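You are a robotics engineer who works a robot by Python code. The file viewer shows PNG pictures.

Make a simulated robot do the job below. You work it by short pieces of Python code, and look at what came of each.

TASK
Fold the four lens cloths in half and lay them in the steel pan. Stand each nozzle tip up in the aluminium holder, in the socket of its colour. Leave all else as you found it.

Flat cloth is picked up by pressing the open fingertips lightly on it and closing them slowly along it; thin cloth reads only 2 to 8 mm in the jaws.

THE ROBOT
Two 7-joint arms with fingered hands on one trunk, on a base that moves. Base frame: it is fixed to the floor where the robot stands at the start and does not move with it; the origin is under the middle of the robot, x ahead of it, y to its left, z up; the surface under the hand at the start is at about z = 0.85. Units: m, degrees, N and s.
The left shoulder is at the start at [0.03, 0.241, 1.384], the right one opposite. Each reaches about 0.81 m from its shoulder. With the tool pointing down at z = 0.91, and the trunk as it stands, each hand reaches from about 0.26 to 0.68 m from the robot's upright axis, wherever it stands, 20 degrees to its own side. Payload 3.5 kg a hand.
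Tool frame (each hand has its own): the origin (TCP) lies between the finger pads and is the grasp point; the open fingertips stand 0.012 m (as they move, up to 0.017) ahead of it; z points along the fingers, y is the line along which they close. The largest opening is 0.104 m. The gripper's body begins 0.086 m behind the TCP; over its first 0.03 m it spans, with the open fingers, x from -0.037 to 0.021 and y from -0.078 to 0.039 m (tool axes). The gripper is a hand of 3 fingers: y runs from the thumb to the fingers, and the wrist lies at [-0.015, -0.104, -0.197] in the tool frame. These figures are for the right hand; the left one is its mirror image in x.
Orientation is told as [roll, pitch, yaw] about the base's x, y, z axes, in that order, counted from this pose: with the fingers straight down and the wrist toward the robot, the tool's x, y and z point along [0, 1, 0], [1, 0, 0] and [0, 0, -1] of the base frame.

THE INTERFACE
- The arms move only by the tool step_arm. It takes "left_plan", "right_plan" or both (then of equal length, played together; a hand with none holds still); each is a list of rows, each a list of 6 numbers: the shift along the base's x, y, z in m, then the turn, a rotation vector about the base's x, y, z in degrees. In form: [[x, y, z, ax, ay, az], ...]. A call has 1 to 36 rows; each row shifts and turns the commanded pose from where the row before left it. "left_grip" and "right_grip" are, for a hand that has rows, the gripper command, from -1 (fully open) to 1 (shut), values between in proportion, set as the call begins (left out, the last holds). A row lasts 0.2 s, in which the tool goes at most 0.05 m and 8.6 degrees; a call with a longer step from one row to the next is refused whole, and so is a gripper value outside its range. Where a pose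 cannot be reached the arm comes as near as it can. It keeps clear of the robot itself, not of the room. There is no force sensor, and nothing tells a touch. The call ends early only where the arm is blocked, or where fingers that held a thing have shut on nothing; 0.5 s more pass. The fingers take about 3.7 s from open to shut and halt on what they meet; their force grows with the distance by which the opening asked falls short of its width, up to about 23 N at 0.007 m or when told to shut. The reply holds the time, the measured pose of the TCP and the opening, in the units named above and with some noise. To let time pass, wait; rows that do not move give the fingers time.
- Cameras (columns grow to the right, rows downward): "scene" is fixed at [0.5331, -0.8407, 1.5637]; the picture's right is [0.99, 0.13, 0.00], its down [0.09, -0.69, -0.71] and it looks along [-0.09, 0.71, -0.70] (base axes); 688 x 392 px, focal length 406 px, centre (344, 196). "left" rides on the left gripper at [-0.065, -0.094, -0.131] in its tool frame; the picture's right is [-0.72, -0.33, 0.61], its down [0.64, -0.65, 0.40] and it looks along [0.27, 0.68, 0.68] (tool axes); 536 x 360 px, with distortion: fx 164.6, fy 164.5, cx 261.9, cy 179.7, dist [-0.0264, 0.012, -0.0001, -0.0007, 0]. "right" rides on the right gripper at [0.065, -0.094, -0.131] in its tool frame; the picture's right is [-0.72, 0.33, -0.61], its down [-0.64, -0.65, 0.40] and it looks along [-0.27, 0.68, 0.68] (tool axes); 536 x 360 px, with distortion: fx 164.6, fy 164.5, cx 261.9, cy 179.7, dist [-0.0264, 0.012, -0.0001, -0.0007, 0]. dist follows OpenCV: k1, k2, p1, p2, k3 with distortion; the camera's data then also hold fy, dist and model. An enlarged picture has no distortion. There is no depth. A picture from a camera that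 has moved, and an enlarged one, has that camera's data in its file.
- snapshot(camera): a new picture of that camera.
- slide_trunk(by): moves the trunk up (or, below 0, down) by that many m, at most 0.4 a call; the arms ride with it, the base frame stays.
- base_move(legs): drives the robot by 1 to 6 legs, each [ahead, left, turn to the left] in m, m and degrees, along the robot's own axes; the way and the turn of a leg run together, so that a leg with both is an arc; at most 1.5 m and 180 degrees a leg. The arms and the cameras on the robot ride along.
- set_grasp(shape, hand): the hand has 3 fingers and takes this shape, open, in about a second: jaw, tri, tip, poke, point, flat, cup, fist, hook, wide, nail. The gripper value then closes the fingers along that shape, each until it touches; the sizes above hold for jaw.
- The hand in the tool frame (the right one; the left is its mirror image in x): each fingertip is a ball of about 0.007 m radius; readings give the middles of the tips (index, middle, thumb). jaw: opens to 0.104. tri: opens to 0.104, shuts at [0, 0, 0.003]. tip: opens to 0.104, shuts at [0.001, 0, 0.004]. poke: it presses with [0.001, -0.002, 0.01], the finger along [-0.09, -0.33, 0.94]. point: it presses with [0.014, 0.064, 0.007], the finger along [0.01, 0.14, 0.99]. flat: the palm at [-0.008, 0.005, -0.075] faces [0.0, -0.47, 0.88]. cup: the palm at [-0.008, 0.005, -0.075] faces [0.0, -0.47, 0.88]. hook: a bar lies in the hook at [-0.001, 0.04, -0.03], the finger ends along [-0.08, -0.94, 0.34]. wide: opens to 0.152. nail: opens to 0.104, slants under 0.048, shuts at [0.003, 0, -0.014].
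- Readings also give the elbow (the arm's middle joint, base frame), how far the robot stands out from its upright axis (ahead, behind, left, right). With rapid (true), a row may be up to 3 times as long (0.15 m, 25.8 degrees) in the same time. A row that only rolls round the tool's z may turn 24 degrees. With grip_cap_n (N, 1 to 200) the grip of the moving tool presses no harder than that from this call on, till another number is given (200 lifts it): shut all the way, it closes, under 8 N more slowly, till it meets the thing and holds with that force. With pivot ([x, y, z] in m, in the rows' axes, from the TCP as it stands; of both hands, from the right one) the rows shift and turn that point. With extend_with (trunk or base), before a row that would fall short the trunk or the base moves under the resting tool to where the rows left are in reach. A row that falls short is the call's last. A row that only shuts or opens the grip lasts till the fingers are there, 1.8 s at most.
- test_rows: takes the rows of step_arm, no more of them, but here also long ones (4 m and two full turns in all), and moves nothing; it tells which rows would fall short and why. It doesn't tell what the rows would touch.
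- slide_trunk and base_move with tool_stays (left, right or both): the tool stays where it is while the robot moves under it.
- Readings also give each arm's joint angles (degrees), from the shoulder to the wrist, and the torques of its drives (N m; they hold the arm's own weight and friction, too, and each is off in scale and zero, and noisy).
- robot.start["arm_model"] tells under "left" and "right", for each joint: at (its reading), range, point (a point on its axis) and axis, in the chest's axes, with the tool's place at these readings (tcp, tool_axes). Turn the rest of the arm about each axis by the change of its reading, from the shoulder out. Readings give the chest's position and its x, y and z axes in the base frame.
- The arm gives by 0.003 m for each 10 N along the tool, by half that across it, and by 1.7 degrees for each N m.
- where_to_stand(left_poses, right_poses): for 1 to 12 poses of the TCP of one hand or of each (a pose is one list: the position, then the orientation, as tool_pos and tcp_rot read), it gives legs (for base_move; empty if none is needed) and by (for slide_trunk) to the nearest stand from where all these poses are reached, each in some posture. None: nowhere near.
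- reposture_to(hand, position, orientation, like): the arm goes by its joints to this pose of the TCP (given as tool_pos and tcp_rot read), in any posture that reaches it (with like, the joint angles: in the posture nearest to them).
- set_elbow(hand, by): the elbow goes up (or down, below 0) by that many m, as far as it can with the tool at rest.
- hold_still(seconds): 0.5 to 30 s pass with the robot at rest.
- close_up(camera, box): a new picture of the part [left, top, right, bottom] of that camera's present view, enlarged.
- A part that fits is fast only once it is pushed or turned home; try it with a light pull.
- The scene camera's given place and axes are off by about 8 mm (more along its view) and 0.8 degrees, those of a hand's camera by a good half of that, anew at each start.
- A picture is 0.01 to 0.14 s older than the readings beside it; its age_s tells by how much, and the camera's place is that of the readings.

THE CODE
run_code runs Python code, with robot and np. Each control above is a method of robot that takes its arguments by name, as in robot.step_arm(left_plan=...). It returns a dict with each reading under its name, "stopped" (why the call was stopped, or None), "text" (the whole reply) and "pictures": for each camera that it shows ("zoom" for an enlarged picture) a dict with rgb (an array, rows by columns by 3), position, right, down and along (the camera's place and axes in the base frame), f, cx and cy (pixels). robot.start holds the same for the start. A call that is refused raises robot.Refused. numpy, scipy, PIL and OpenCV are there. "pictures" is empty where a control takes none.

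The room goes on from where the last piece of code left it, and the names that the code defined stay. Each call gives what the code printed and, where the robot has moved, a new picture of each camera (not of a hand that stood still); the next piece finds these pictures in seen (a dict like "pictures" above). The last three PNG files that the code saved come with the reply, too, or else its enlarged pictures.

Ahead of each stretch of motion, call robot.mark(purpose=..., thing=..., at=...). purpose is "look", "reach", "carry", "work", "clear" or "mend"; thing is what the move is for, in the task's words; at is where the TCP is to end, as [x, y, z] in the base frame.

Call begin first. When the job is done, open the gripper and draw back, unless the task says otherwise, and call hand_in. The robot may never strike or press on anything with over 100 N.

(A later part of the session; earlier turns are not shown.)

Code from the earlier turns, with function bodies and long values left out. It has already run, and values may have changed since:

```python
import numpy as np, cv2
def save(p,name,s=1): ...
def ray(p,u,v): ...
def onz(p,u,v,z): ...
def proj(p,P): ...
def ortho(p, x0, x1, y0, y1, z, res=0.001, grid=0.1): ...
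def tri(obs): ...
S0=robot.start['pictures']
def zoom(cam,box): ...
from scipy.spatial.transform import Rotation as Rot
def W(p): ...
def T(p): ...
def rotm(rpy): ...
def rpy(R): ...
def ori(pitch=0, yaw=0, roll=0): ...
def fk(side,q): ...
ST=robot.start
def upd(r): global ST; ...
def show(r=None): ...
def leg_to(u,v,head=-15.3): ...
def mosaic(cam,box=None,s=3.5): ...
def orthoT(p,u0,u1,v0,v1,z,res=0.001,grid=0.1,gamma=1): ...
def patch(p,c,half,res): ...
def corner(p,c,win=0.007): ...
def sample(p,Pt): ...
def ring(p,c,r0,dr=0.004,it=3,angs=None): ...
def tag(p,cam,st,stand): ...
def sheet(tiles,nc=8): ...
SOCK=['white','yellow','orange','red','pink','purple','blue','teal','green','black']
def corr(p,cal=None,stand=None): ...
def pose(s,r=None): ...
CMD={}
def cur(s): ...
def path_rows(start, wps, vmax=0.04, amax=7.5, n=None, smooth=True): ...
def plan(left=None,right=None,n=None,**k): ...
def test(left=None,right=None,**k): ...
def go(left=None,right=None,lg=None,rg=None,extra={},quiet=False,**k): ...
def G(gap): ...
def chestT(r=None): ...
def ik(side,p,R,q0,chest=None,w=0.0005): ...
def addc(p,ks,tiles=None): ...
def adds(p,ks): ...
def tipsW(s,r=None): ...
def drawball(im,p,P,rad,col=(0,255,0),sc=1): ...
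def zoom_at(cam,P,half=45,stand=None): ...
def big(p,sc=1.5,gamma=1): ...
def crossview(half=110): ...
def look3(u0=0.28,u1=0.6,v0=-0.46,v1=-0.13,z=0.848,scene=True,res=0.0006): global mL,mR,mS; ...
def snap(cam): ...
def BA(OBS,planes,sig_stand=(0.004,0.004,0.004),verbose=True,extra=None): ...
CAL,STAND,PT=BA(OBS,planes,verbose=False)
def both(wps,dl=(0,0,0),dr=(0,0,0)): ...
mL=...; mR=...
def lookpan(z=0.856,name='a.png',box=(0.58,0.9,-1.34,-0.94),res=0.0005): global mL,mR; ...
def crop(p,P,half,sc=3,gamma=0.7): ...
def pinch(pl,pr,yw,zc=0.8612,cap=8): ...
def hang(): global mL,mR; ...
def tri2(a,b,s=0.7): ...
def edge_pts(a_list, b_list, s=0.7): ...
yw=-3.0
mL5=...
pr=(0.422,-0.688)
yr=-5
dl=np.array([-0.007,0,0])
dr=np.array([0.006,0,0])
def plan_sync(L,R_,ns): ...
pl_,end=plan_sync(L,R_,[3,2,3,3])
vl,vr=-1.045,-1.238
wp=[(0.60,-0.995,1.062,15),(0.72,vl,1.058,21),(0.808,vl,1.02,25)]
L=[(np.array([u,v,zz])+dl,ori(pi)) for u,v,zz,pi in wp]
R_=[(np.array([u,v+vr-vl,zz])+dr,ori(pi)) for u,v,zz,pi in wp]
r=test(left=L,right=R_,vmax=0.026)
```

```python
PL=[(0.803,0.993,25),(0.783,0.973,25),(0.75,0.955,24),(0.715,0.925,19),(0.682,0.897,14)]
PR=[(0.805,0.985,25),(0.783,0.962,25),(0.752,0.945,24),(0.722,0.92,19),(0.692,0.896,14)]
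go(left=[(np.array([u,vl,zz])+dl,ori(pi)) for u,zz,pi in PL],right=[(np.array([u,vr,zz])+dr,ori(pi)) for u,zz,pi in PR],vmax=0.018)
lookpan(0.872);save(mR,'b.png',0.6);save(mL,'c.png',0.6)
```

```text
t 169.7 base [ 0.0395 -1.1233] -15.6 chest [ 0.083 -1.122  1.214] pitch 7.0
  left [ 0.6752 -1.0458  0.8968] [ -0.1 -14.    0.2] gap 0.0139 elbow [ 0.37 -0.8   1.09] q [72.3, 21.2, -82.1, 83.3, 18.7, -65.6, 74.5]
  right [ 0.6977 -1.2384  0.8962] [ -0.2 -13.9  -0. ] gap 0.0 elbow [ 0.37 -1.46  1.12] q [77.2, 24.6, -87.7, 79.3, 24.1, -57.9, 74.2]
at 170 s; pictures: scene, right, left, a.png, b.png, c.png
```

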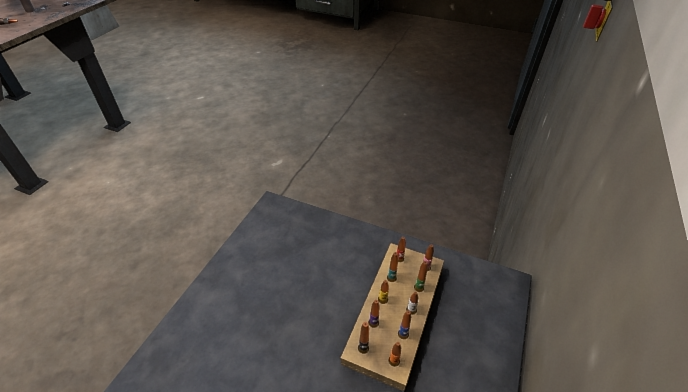

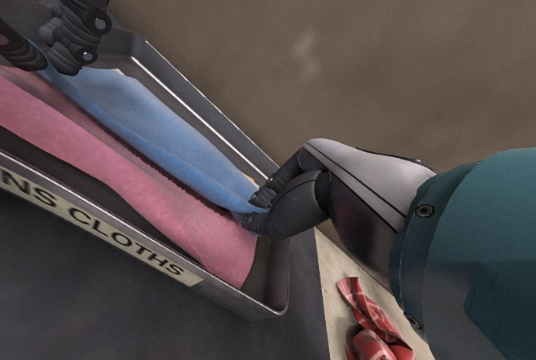

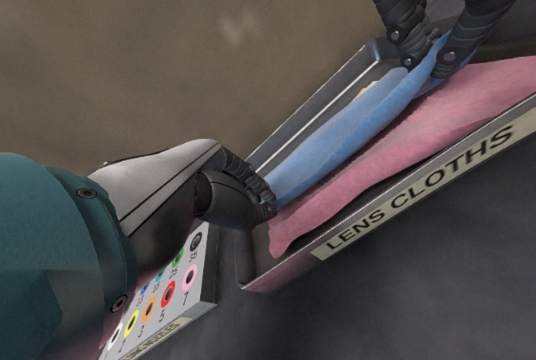

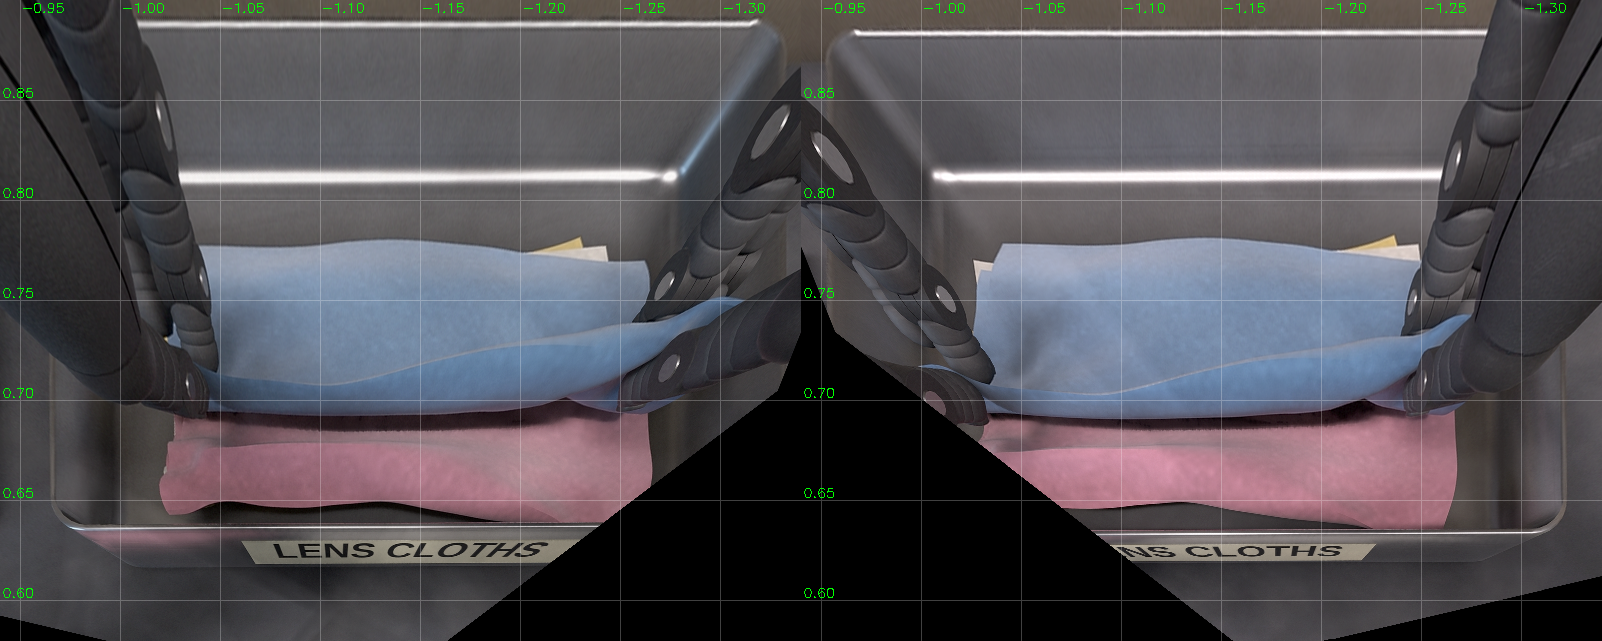

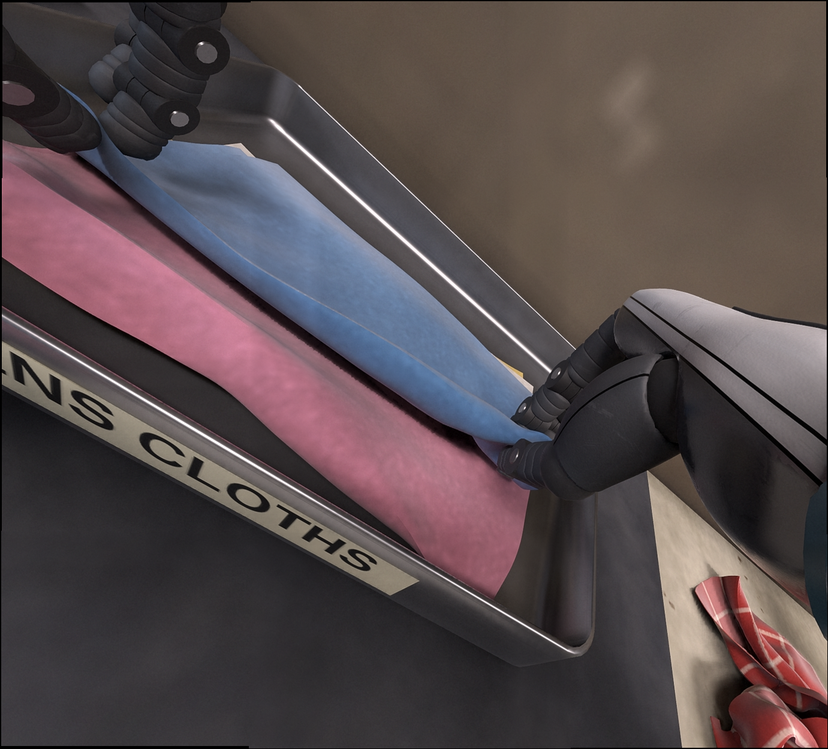

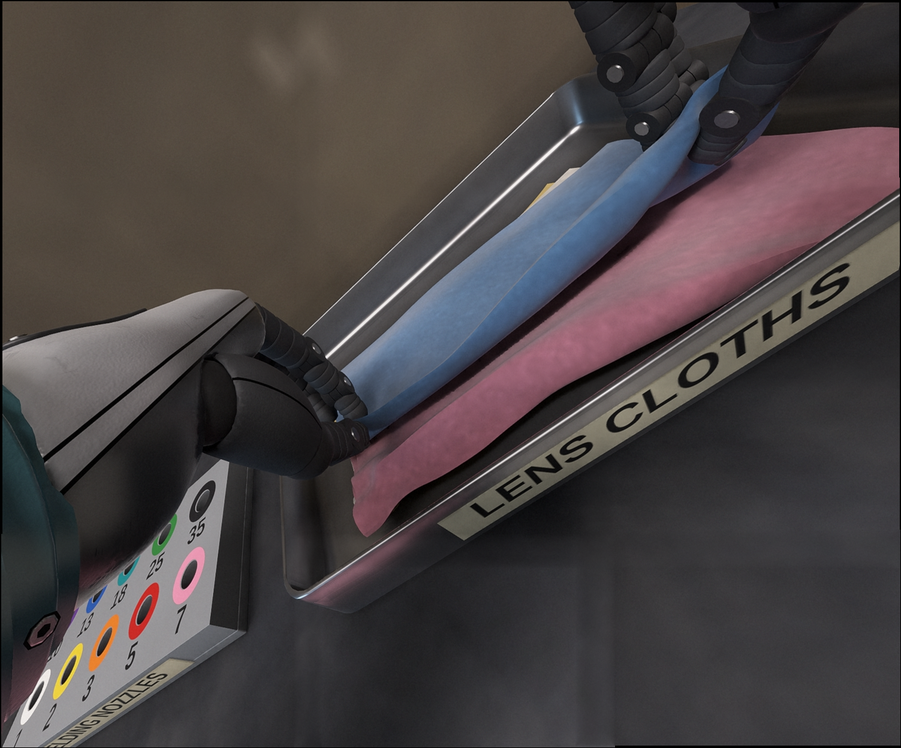

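```python
go(left=[([0.661,vl,0.897],ori(14))],right=[([0.682,vr,0.895],ori(18))],n=2,quiet=True)
robot.mark(purpose='clear',thing='blue lens cloth',at=list(W([0.61,vr,0.97])))
go(left=[([0.661,vl,0.899],ori(12))],right=[([0.68,vr,0.897],ori(14))],n=2,lg=G(0.026),rg=G(0.02),extra=dict(grip_cap_n=200),quiet=True)
go(left=[([0.654,vl,0.912],ori(6)),([0.635,vl,0.92],ori(4)),([0.61,vl,0.97],ori(4))],right=[([0.668,vr,0.91],ori(6)),([0.64,vr,0.917],ori(4)),([0.61,vr,0.97],ori(4))],vmax=0.02)
lookpan(0.872);save(mR,'b.png',0.6);save(mL,'c.png',0.6)
```

```text
t 173.9 base [ 0.0395 -1.1233] -15.6 chest [ 0.083 -1.122  1.214] pitch 7.0
  left [ 0.6101 -1.0458  0.9699] [ 0.2 -4.1  0.1] gap 0.0259 elbow [ 0.38 -0.78  1.13] q [79.0, 25.4, -76.8, 99.3, 36.0, -83.9, 70.8]
  right [ 0.6101 -1.2381  0.9705] [ 0.1 -4.1 -0.1] gap 0.02 elbow [ 0.37 -1.5   1.16] q [85.4, 32.9, -84.8, 102.5, 41.3, -77.1, 73.3]
at 174 s; pictures: scene, right, left, a.png, b.png, c.png
```

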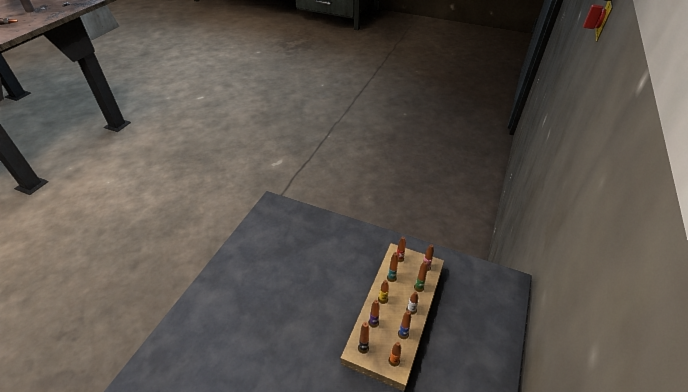

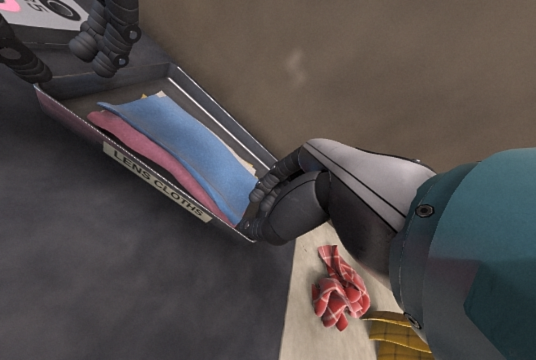

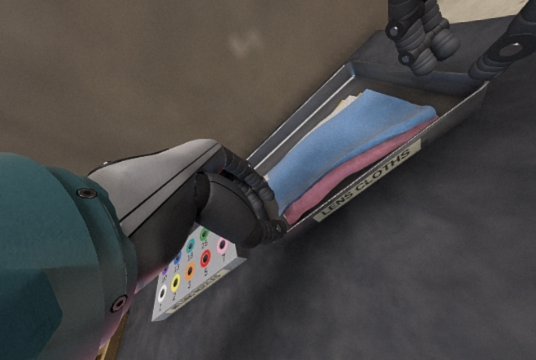

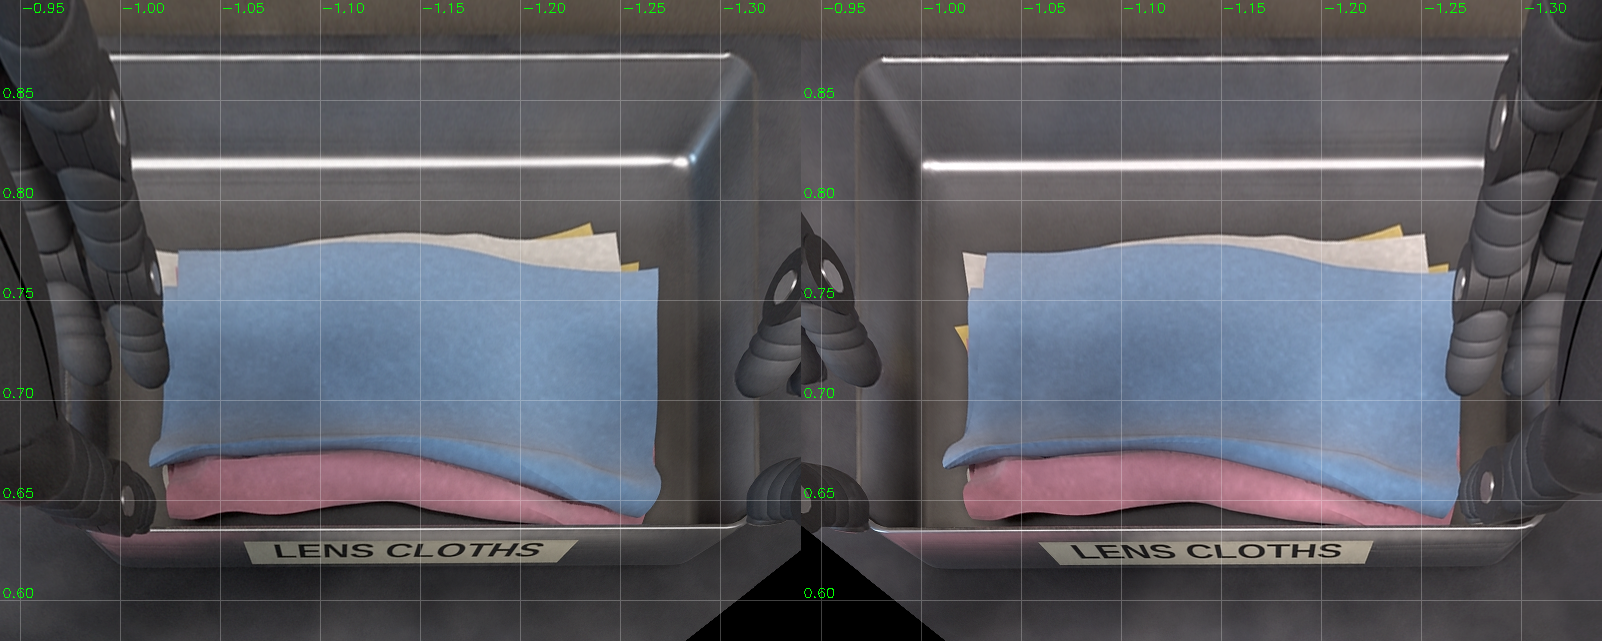

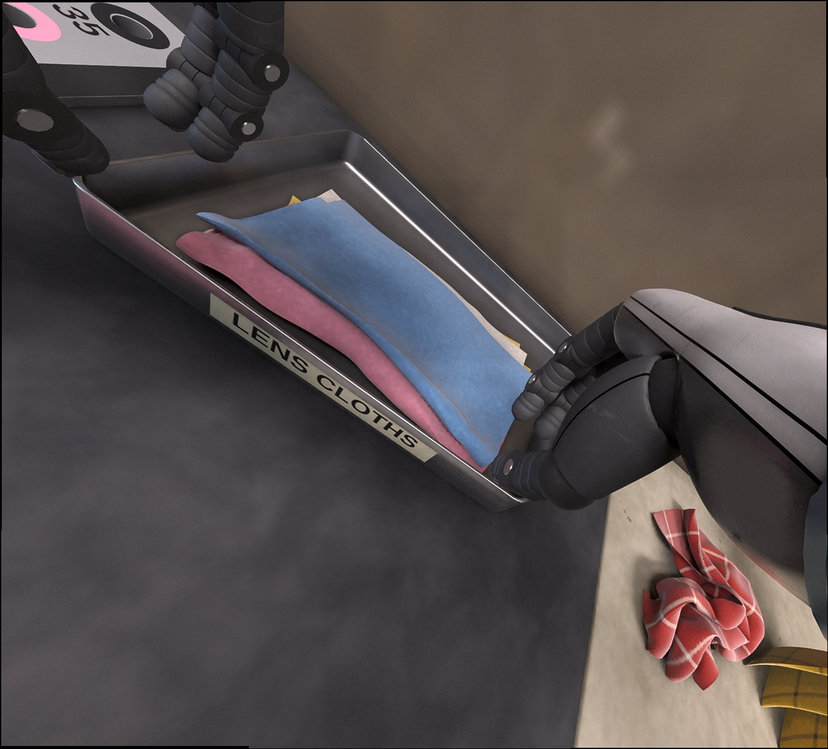

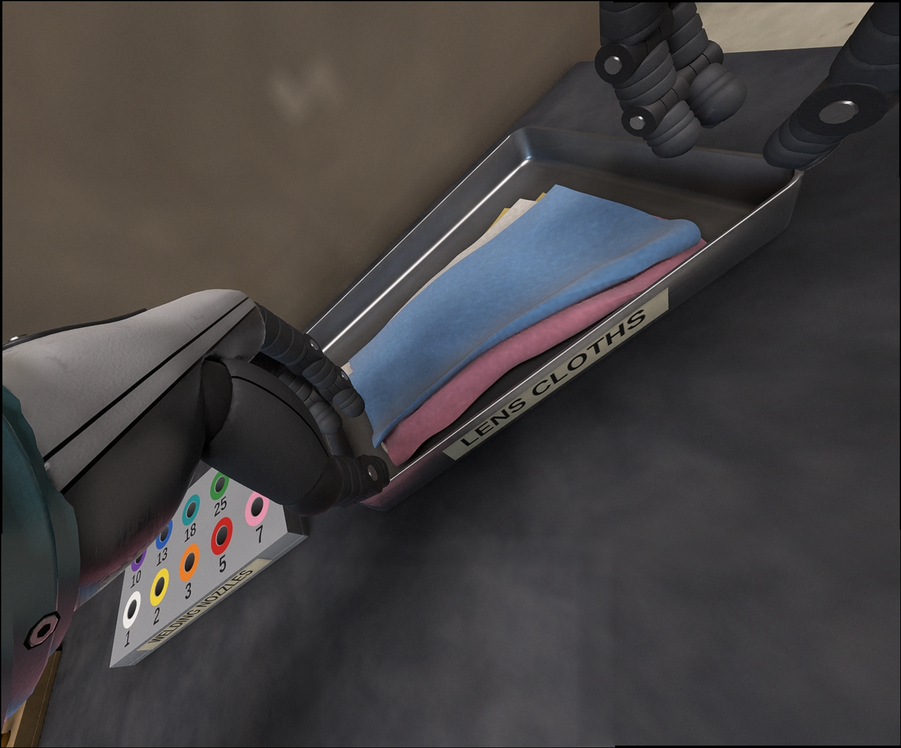

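```python
mS6=mosaic('scene',[330,225,460,392],6);mS6['stand']=0
save(mS6,'a.png',0.9)
save(orthoT(corr(mL5),0.64,0.80,-0.92,-0.60,0.878,0.00022,0.02),'b.png')
# chest outline check in the first scene picture
p=corr(tag(dict(S0['scene']),'scene',None,0));im=big(p,2.0,0.7);c,Rc=chestT(robot.start)
for zz,col in((-0.30,(255,0,0)),(-0.35,(0,255,0)),(-0.40,(0,128,255))):
    an=np.linspace(0,2*np.pi,80);q=np.stack([0.14*np.sign(np.cos(an))*abs(np.cos(an))**.6,0.17*np.sign(np.sin(an))*abs(np.sin(an))**.6,np.full_like(an,zz)],1)
    for uv in proj(p,q@Rc.T+c): cv2.circle(im,(int(uv[0]*2),int(uv[1]*2)),2,col,-1)
save(im[:500,:700],'c.png')
```

```text
at 174 s; pictures: a.png, b.png, c.png
```

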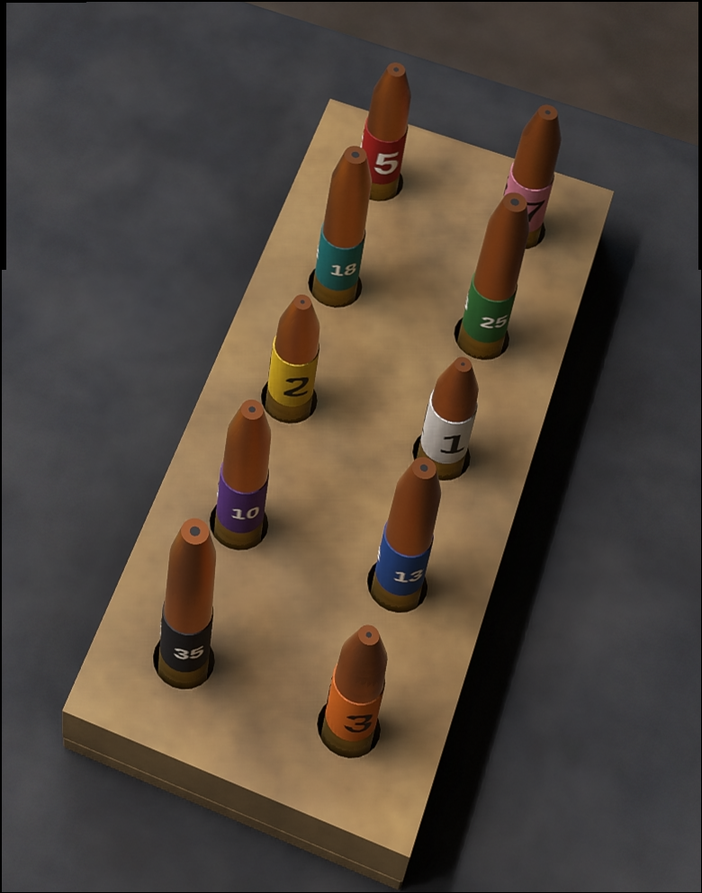

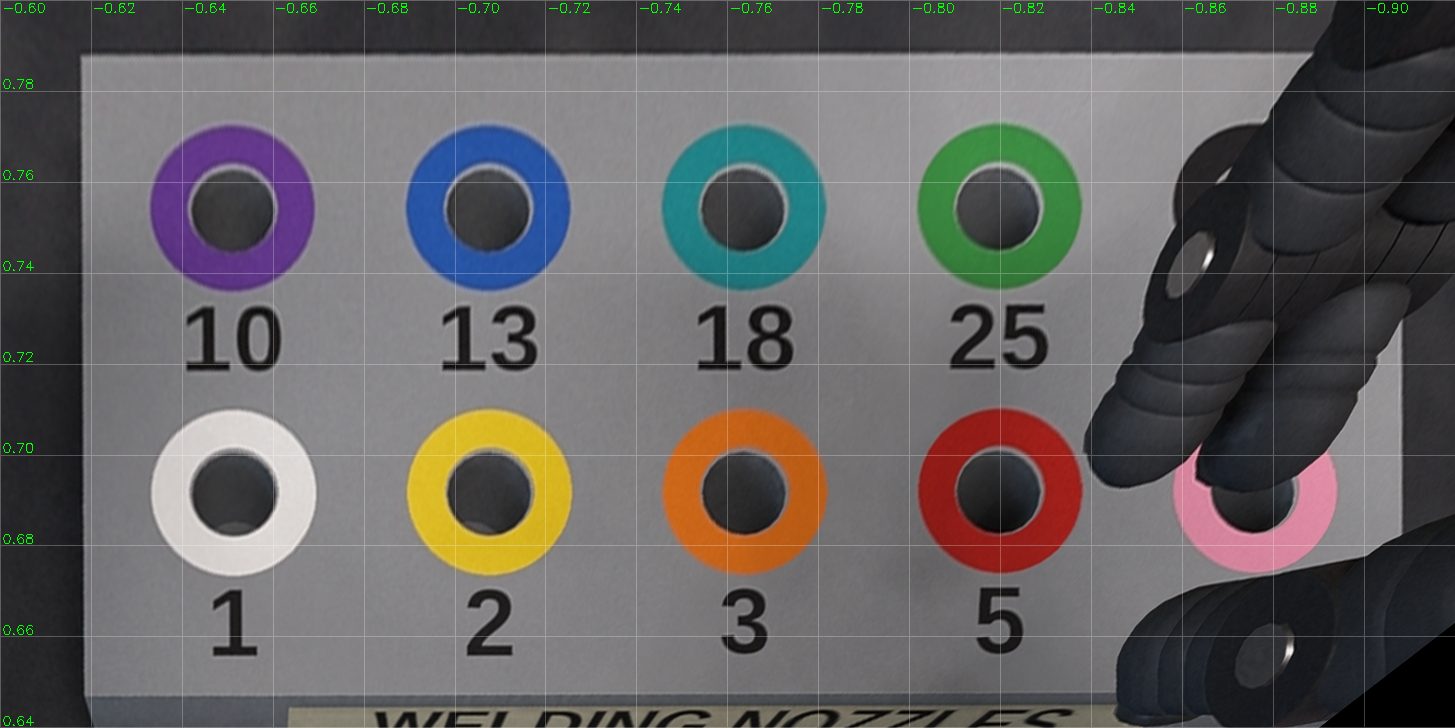

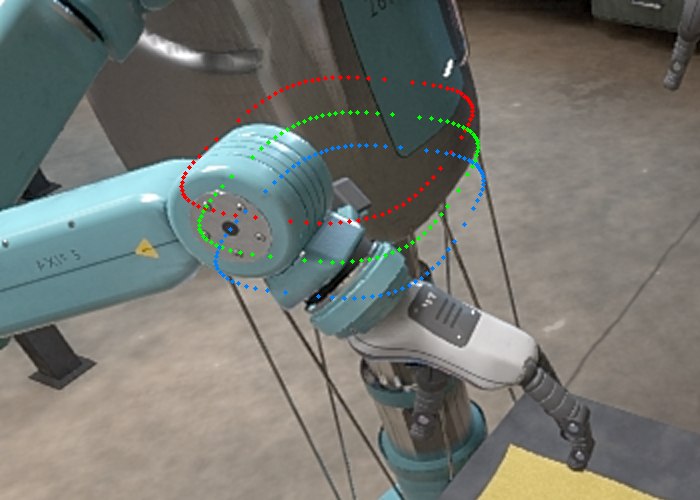

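```python
b=ST['robot x, y, heading'];c,Rc=chestT();Rb=Rot.from_euler('z',b[2],degrees=True).as_matrix()
crel=Rb.T@(c-[b[0],b[1],0]);Rrel=Rb.T@Rc;print(crel.round(3))
def chest_at(u,v,h):
    Rb=Rot.from_euler('z',h-15.3,degrees=True).as_matrix();return W([u,v,0])+Rb@crel,Rb@Rrel
RACK={'red':(0,0),'pink':(1,0),'teal':(0,1),'green':(1,1),'yellow':(0,2),'white':(1,2),'purple':(0,3),'blue':(1,3),'black':(0,4),'orange':(1,4)}
def sock0(k): i=SOCK.index(k);return np.array([0.691+0.0624*(i//5),-0.6515-0.056*(i%5),0.878])
for k in SOCK: print(k,PT['top_'+k].round(4))
for h,v,pi in[(-20,-0.77,10),(-25,-0.74,10),(-25,-0.77,10),(-30,-0.74,10),(-30,-0.72,5),(-35,-0.72,5)]:
    ch=chest_at(0.045,v,h);print('== heading',h,'v',v,'pitch',pi)
    for n,p,yw_ in[('pickpink',(0.707,-0.155,0.925),15),('pickpink0',(0.707,-0.155,0.925),0),('pickblack',(0.651,-0.363,0.94),0),('mid',(0.68,-0.52,1.03),0),('white',(0.69,-0.652,0.913),0),('black0',(0.753,-0.876,0.94),0),('black',(0.753,-0.876,0.94),-20)]:
        q,e,ea,pts=ik('left',W(p),ori(pi,yw_),np.array([80,40,-80,70,30,-60,60.]),ch);print('  ',n,q.round(0),round(e,4),round(ea,1),T(pts[3]).round(2))
```

```text
[4.400e-02 1.000e-03 1.214e+00]
white [ 0.7072 -0.259   0.9362]
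yellow [ 0.6514 -0.2591  0.9394]
orange [ 0.7075 -0.3626  0.9424]
red [ 0.6508 -0.1553  0.9456]
pink [ 0.7068 -0.1551  0.9485]
purple [ 0.6515 -0.311   0.9516]
blue [ 0.7075 -0.3107  0.9546]
teal [ 0.651  -0.207   0.9579]
green [ 0.7074 -0.207   0.9607]
black [ 0.6514 -0.363   0.9639]
== heading -20 v -0.77 pitch 10
   pickpink [ 53.  84. -67.  46. 114. -26. -15.] 0.0 0.0 [ 0.33 -0.3   1.18]
   pickpink0 [ 51.  69. -16.  17.  95. -51. -56.] 0.0 0.0 [ 0.38 -0.34  1.15]
   pickblack [ 73. 101. -89. 104.  51. -28.  51.] 0.0 0.0 [ 0.27 -0.27  1.22]
   mid [ 83.  83. -76. 115.  49. -63.  61.] 0.0 0.0 [ 0.35 -0.31  1.2 ]
   white [ 70.  58. -80. 107.  27. -69.  80.] 0.0 0.0 [ 0.42 -0.39  1.13]
   black0 [ 81.  14. -79.  60.  28. -71.  74.] 0.0 0.0 [ 0.47 -0.62  1.13]
   black [ 80.  22. -79.  66.  37. -56.  55.] 0.0 0.0 [ 0.48 -0.58  1.13]
== heading -25 v -0.74 pitch 10
   pickpink [  87.   96. -108.   59.  107.  -20.   -1.] 0.0 0.0 [ 0.33 -0.27  1.2 ]
   pickpink0 [  74.   91. -101.   45.  157.  -30.  -56.] 0.0 0.0 [ 0.35 -0.28  1.2 ]
   pickblack [ 74. 107. -92. 110.  43. -29.  61.] 0.0 0.0 [ 0.28 -0.25  1.23]
   mid [ 83.  88. -77. 120.  47. -66.  66.] 0.0 0.0 [ 0.36 -0.29  1.21]
   white [ 70.  62. -80. 110.  26. -72.  85.] 0.0 0.0 [ 0.45 -0.38  1.14]
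   black0 [ 81.  17. -79.  62.  28. -73.  76.] 0.0 0.0 [ 0.49 -0.61  1.13]
   black [ 80.  25. -79.  69.  35. -59.  59.] 0.0 0.0 [ 0.5  -0.57  1.13]
== heading -25 v -0.77 pitch 10
   pickpink [  79.   92. -104.   47.  134.  -22.  -25.] 0.0 0.0 [ 0.34 -0.31  1.2 ]
   pickpink0 [ 27.  73.   8.  21.  95. -52. -55.] 0.0 0.0 [ 0.38 -0.34  1.14]
   pickblack [ 72. 109. -92. 106.  50. -24.  53.] 0.0 0.0 [ 0.27 -0.28  1.24]
   mid [ 83.  93. -78. 119.  50. -61.  62.] 0.0 0.0 [ 0.34 -0.31  1.21]
   white [ 69.  67. -81. 112.  26. -68.  84.] 0.0 0.0 [ 0.43 -0.39  1.15]
   black0 [ 80.  23. -78.  70.  28. -75.  77.] 0.0 0.0 [ 0.49 -0.61  1.13]
   black [ 79.  31. -79.  75.  36. -59.  59.] 0.0 0.0 [ 0.5  -0.57  1.13]
== heading -30 v -0.74 pitch 10
   pickpink [ 115.  106. -123.   59.   96.  -27.   -3.] 0.0 0.0 [ 0.32 -0.28  1.18]
   pickpink0 [ 159.  112. -131.   44.   91.  -50.  -40.] 0.0 0.0 [ 0.34 -0.3   1.12]
   pickblack [ 75. 115. -96. 111.  42. -26.  63.] 0.0 0.0 [ 0.28 -0.27  1.25]
   mid [ 83.  98. -79. 123.  48. -63.  67.] 0.0 0.0 [ 0.36 -0.29  1.22]
   white [ 69.  70. -81. 115.  26. -71.  89.] 0.0 0.0 [ 0.46 -0.38  1.15]
   black0 [ 79.  26. -78.  71.  28. -77.  79.] 0.0 0.0 [ 0.51 -0.6   1.13]
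   black [ 79.  34. -78.  77.  35. -61.  63.] 0.0 0.0 [ 0.51 -0.56  1.13]
== heading -30 v -0.72 pitch 5
   pickpink [ 101.  103. -115.   61.   98.  -29.    3.] 0.0 0.0 [ 0.33 -0.26  1.2 ]
   pickpink0 [ 144.  107. -134.   49.  100.  -46.  -32.] 0.0 0.0 [ 0.34 -0.27  1.15]
   pickblack [ 74. 112. -92. 111.  52. -33.  55.] 0.0 0.0 [ 0.29 -0.25  1.24]
   mid [ 84.  93. -76. 120.  54. -69.  64.] 0.0 0.0 [ 0.38 -0.29  1.21]
   white [ 71.  66. -80. 111.  33. -73.  85.] 0.0 0.0 [ 0.47 -0.38  1.15]
   black0 [ 81.  21. -77.  62.  34. -76.  75.] 0.0 0.0 [ 0.51 -0.61  1.14]
   black [ 81.  28. -77.  68.  41. -62.  57.] 0.0 0.0 [ 0.51 -0.57  1.14]
== heading -35 v -0.72 pitch 5
   pickpink [ 116.  113. -117.   60.   89.  -36.   -1.] 0.0 0.0 [ 0.33 -0.27  1.17]
   pickpink0 [ 143.  114. -119.   47.   91.  -52.  -35.] 0.0 0.0 [ 0.35 -0.29  1.13]
   pickblack [ 73. 120. -95. 112.  52. -28.  56.] 0.0 0.0 [ 0.3  -0.27  1.26]
   mid [ 85. 102. -78. 123.  55. -66.  64.] 0.0 0.0 [ 0.38 -0.29  1.22]
   white [ 71.  75. -82. 115.  33. -71.  88.] 0.0 0.0 [ 0.48 -0.38  1.17]
   black0 [ 80.  31. -76.  71.  34. -79.  78.] 0.0 0.0 [ 0.53 -0.6   1.14]
   black [ 80.  38. -77.  76.  41. -64.  60.] 0.0 0.0 [ 0.53 -0.57  1.14]
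at 174 s; pictures: none, as the robot has not moved
```

```python
for h,v,pi in[(-22,-0.70,5),(-25,-0.68,5),(-28,-0.68,5),(-28,-0.66,5),(-25,-0.69,8)]:
    ch=chest_at(0.045,v,h);print('== heading',h,'v',v,'pitch',pi);q=np.array(ST['left_joint angles'])
    for n,p,yw_ in[('black',(0.753,-0.876,0.94),-10),('black0',(0.753,-0.876,0.94),0),('white',(0.69,-0.652,0.913),0),('mid',(0.68,-0.52,1.03),0),('pickblack',(0.651,-0.363,0.94),0),('pickpink0',(0.707,-0.155,0.925),0),('pickpink0up',(0.707,-0.155,1.0),0),('pickpink-10',(0.707,-0.155,0.925),-10)]:
        q,e,ea,pts=ik('left',W(p),ori(pi,yw_),q,ch);print('  ',n,q.round(0),round(e,4),round(ea,1),T(pts[3]).round(2))
```

```text
== heading -22 v -0.7 pitch 5
   black [ 83.   3. -76.  40.  37. -61.  57.] 0.0 0.0 [ 0.46 -0.62  1.15]
   black0 [ 85.  -3. -77.  31.  34. -65.  65.] 0.0 0.0 [ 0.45 -0.65  1.15]
   white [ 72.  49. -78. 101.  32. -76.  79.] 0.0 0.0 [ 0.46 -0.38  1.13]
   mid [ 80.  74. -69. 114.  51. -76.  64.] 0.0 0.0 [ 0.4  -0.28  1.19]
   pickblack [ 71.  97. -83. 111.  50. -41.  58.] 0.0 0.0 [ 0.3  -0.22  1.22]
   pickpink0 [ 66.  89. -82.  55. 121. -31. -26.] 0.0 0.0 [ 0.34 -0.23  1.2 ]
   pickpink0up [ 72.  93. -73.  60. 106. -43. -17.] 0.0 0.0 [ 0.32 -0.22  1.21]
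   pickpink-10 [ 59.  85. -73.  45. 135. -40. -49.] 0.0 0.0 [ 0.35 -0.24  1.19]
== heading -25 v -0.68 pitch 5
   black [ 83.   5. -76.  40.  37. -62.  59.] 0.0 0.0 [ 0.47 -0.61  1.15]
   black0 [ 85.  -1. -77.  31.  34. -66.  66.] 0.0 0.0 [ 0.46 -0.64  1.15]
   white [ 72.  50. -78. 102.  32. -78.  82.] 0.0 0.0 [ 0.47 -0.38  1.13]
   mid [ 80.  76. -69. 116.  50. -77.  67.] 0.0 0.0 [ 0.41 -0.27  1.19]
   pickblack [ 71. 100. -85. 114.  46. -42.  63.] 0.0 0.0 [ 0.31 -0.2   1.23]
   pickpink0 [  83.   95. -101.   63.  117.  -28.  -20.] 0.0 0.0 [ 0.33 -0.21  1.21]
   pickpink0up [ 86.  99. -87.  67. 102. -42. -11.] 0.0 0.0 [ 0.32 -0.21  1.22]
   pickpink-10 [  81.   92. -100.   54.  138.  -35.  -46.] 0.0 0.0 [ 0.34 -0.22  1.2 ]
== heading -28 v -0.68 pitch 5
   black [ 82.  12. -76.  49.  36. -66.  62.] 0.0 0.0 [ 0.49 -0.6   1.14]
   black0 [ 83.   7. -76.  43.  33. -70.  70.] 0.0 0.0 [ 0.48 -0.63  1.15]
   white [ 71.  55. -78. 105.  32. -78.  84.] 0.0 0.0 [ 0.48 -0.37  1.13]
   mid [ 79.  82. -69. 119.  51. -76.  68.] 0.0 0.0 [ 0.41 -0.27  1.2 ]
   pickblack [ 72. 106. -87. 115.  46. -40.  64.] 0.0 0.0 [ 0.31 -0.21  1.24]
   pickpink0 [ 102.  100. -115.   63.  113.  -31.  -20.] 0.0 0.0 [ 0.33 -0.22  1.2 ]
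   pickpink0up [102. 104. -98.  67.  98. -45. -12.] 0.0 0.0 [ 0.32 -0.21  1.2 ]
   pickpink-10 [ 109.   98. -123.   55.  131.  -37.  -45.] 0.0 0.0 [ 0.34 -0.22  1.19]
== heading -28 v -0.66 pitch 5
   black [ 83.   6. -76.  41.  36. -63.  60.] 0.0 0.0 [ 0.48 -0.61  1.15]
   black0 [ 85.  -0. -77.  31.  34. -66.  68.] 0.0 0.0 [ 0.46 -0.64  1.15]
   white [ 72.  52. -78. 103.  31. -79.  84.] 0.0 0.0 [ 0.49 -0.37  1.13]
   mid [ 80.  78. -69. 119.  50. -79.  70.] 0.0 0.0 [ 0.43 -0.26  1.2 ]
   pickblack [ 72. 103. -87. 117.  44. -43.  67.] 0.0 0.0 [ 0.32 -0.19  1.23]
   pickpink0 [  96.  101. -110.   69.  106.  -29.  -11.] 0.0 0.0 [ 0.33 -0.19  1.2 ]
   pickpink0up [ 97. 105. -95.  73.  96. -44.  -6.] 0.0 0.0 [ 0.31 -0.19  1.21]
   pickpink-10 [ 104.   99. -117.   62.  124.  -34.  -37.] 0.0 0.0 [ 0.34 -0.2   1.2 ]
== heading -25 v -0.69 pitch 8
   black [ 82.   9. -77.  50.  33. -64.  64.] 0.0 0.0 [ 0.48 -0.6   1.14]
   black0 [ 83.   4. -78.  43.  30. -69.  72.] 0.0 0.0 [ 0.47 -0.63  1.14]
   white [ 71.  53. -79. 105.  28. -77.  84.] 0.0 0.0 [ 0.47 -0.37  1.13]
   mid [ 80.  79. -71. 119.  47. -74.  69.] 0.0 0.0 [ 0.4  -0.27  1.2 ]
   pickblack [ 72. 102. -87. 115.  41. -39.  67.] 0.0 0.0 [ 0.3  -0.21  1.23]
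   pickpink0 [  95.   96. -112.   62.  121.  -26.  -25.] 0.0 0.0 [ 0.33 -0.22  1.2 ]
   pickpink0up [ 96. 100. -96.  67. 103. -40. -14.] 0.0 0.0 [ 0.31 -0.21  1.21]
   pickpink-10 [  93.   93. -113.   53.  146.  -33.  -54.] 0.0 0.0 [ 0.34 -0.23  1.2 ]
at 174 s; pictures: none, as the robot has not moved
```

```python
robot.mark(purpose='reach',thing='pink nozzle tip',at=list(W([0.707,-0.155,0.925])))
lg=leg_to(0.042,-0.685,-40.3);print(lg)
CMD.clear();r=upd(robot.base_move(legs=[lg]));show();CURSTAND=5
mR7=mosaic('right',[0,0,400,360]);mL7=mosaic('left',[100,0,536,360]);mR7['stand']=mL7['stand']=5
save(np.hstack([orthoT(corr(m),0.6,0.84,-0.95,-0.58,0.878,0.0005,0.05) for m in(mL7,mR7)]),'a.png')
```

```text
[-0.0942771849706539, 0.43152884463889224, -24.699999999999996]
t 176.9 base [ 0.0388 -0.6892] -39.9 chest [ 0.08  -0.705  1.214] pitch 7.0
  left [ 0.5917 -0.8536  0.9698] [  0.2  -4.1 -24.3] gap 0.0259 elbow [ 0.49 -0.51  1.13] q [79.0, 25.4, -76.8, 99.3, 36.0, -83.9, 70.8]
  right [ 0.512  -1.029   0.9699] [  0.1  -4.1 -24.5] gap 0.02 elbow [ 0.18 -1.17  1.16] q [85.3, 32.9, -84.8, 102.6, 41.2, -77.1, 73.3]
at 177 s; pictures: scene, right, left, a.png
```

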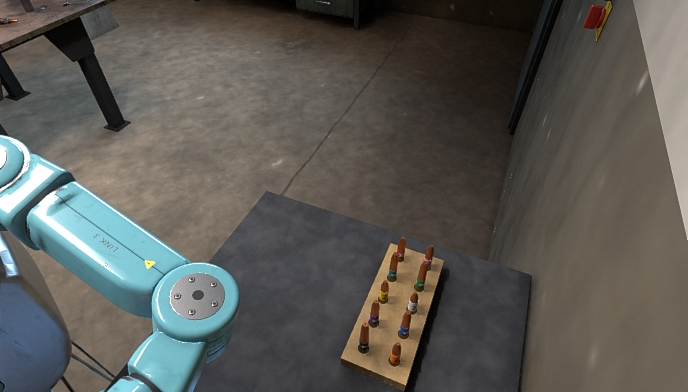

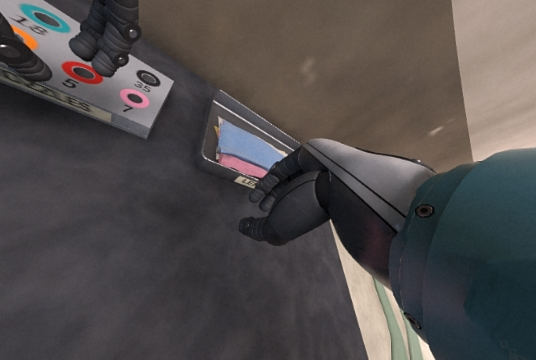

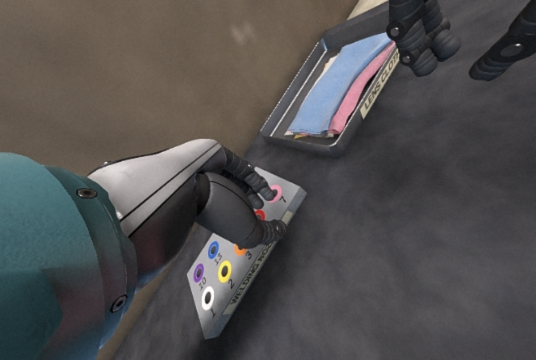

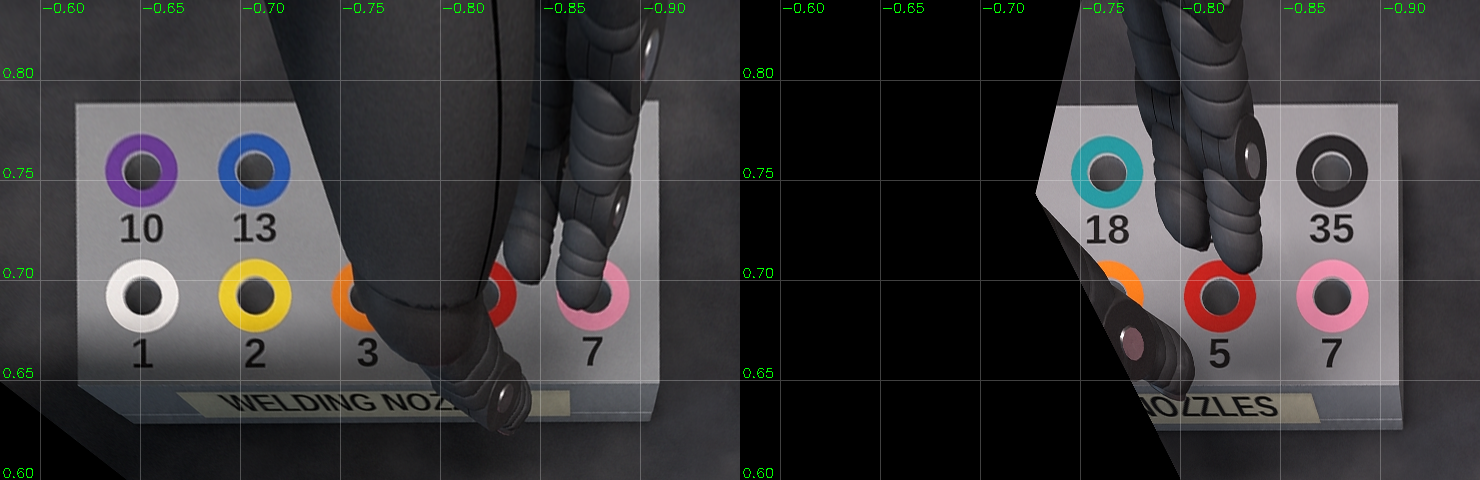

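```python
adds(mL7,['white','yellow','purple','blue']);adds(mR7,['teal','black','red','pink'])
adds(mL5,['white','yellow','orange','red','purple','blue','teal','green'])
RN=ori(5,0)
L=[([0.63,-0.62,1.015],ori(5,-12)),([0.69,-0.27,1.02],ori(5,0)),([0.708,-0.175,1.005],RN),([0.709,-0.1575,0.975],RN)]
r=test(left=L+[([0.709,-0.1575,0.924],RN)],vmax=0.043)
if 'every row is in reach' in r['text']:
    robot.mark(purpose='reach',thing='pink nozzle tip',at=list(W([0.709,-0.1575,0.924])))
    go(left=L,lg=G(0.034),vmax=0.043)
    print(ST['left_fingertips'])
    mL8=mosaic('left',[200,120,536,360],4.5);mL8['stand']=5;mS8=mosaic('scene',[330,170,460,392],6);mS8['stand']=0
    save(mL8,'a.png',0.8);save(mS8,'b.png',0.8)
```

```text
white [ 0.6924 -0.6508  0.8778] [2.4 0.4 0. ] 0.0182 1.0
yellow [ 0.6926 -0.7072  0.8778] [2.5 0.2 0. ] 0.0182 1.0
purple [ 0.755  -0.6503  0.8778] [2.8 0.7 0. ] 0.0182 1.0
blue [ 0.7555 -0.7067  0.8778] [2.9 0.4 0. ] 0.0181 1.0
teal [ 0.7544 -0.7632  0.8778] [1.7 0.1 0. ] 0.0181 1.0
black [ 0.7548 -0.8757  0.8778] [ 3.4 -2.5  0. ] 0.018 1.0
red [ 0.6922 -0.8197  0.8778] [ 2.3 -2.   0. ] 0.018 0.88
pink [ 0.6924 -0.876   0.8778] [ 2.4 -2.8  0. ] 0.0181 1.0
white [ 0.6918 -0.6513  0.8778] [ 1.8 -0.1  0. ] 0.0182 1.0
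yellow [ 0.6919 -0.7076  0.8778] [ 1.8 -0.3  0. ] 0.0181 1.0
orange [ 0.6921 -0.7639  0.8778] [ 1.8 -0.5  0. ] 0.0181 1.0
red [ 0.6922 -0.8201  0.8778] [ 2.3 -2.4  0. ] 0.018 1.0
purple [ 0.7544 -0.651   0.8778] [ 2.1 -0.   0. ] 0.0182 1.0
blue [ 0.7546 -0.7074  0.8778] [ 2.  -0.2  0. ] 0.0181 1.0
teal [ 0.7546 -0.7637  0.8778] [ 2.  -0.4  0. ] 0.0181 1.0
green [ 0.7548 -0.8199  0.8778] [ 3.4 -2.2  0. ] 0.0181 1.0
21 rows: every row is in reach
left fingertips at the last pose, as now bent (base frame): [[0.66, -0.35, 0.922], [0.665, -0.334, 0.922], [0.622, -0.334, 0.919]]
t 181.4 base [ 0.0389 -0.6888] -39.9 chest [ 0.08  -0.705  1.214] pitch 6.9
  left [ 0.7092 -0.1576  0.9753] [ 0.1 -4.8 -0.2] gap 0.0337 elbow [ 0.33 -0.22  1.22] q [71.4, 95.6, -79.7, 61.4, 111.2, -37.2, -17.3]
  right [ 0.5118 -1.0291  0.9699] [  0.1  -4.1 -24.5] gap 0.02 elbow [ 0.18 -1.17  1.16] q [85.2, 32.9, -84.8, 102.6, 41.2, -77.0, 73.4]
[[-0.0058, 0.0238, 0.0038], [0.0103, 0.0235, 0.0037], [0.0012, -0.0252, 0.0036]]
at 181 s; pictures: scene, left, a.png, b.png
```

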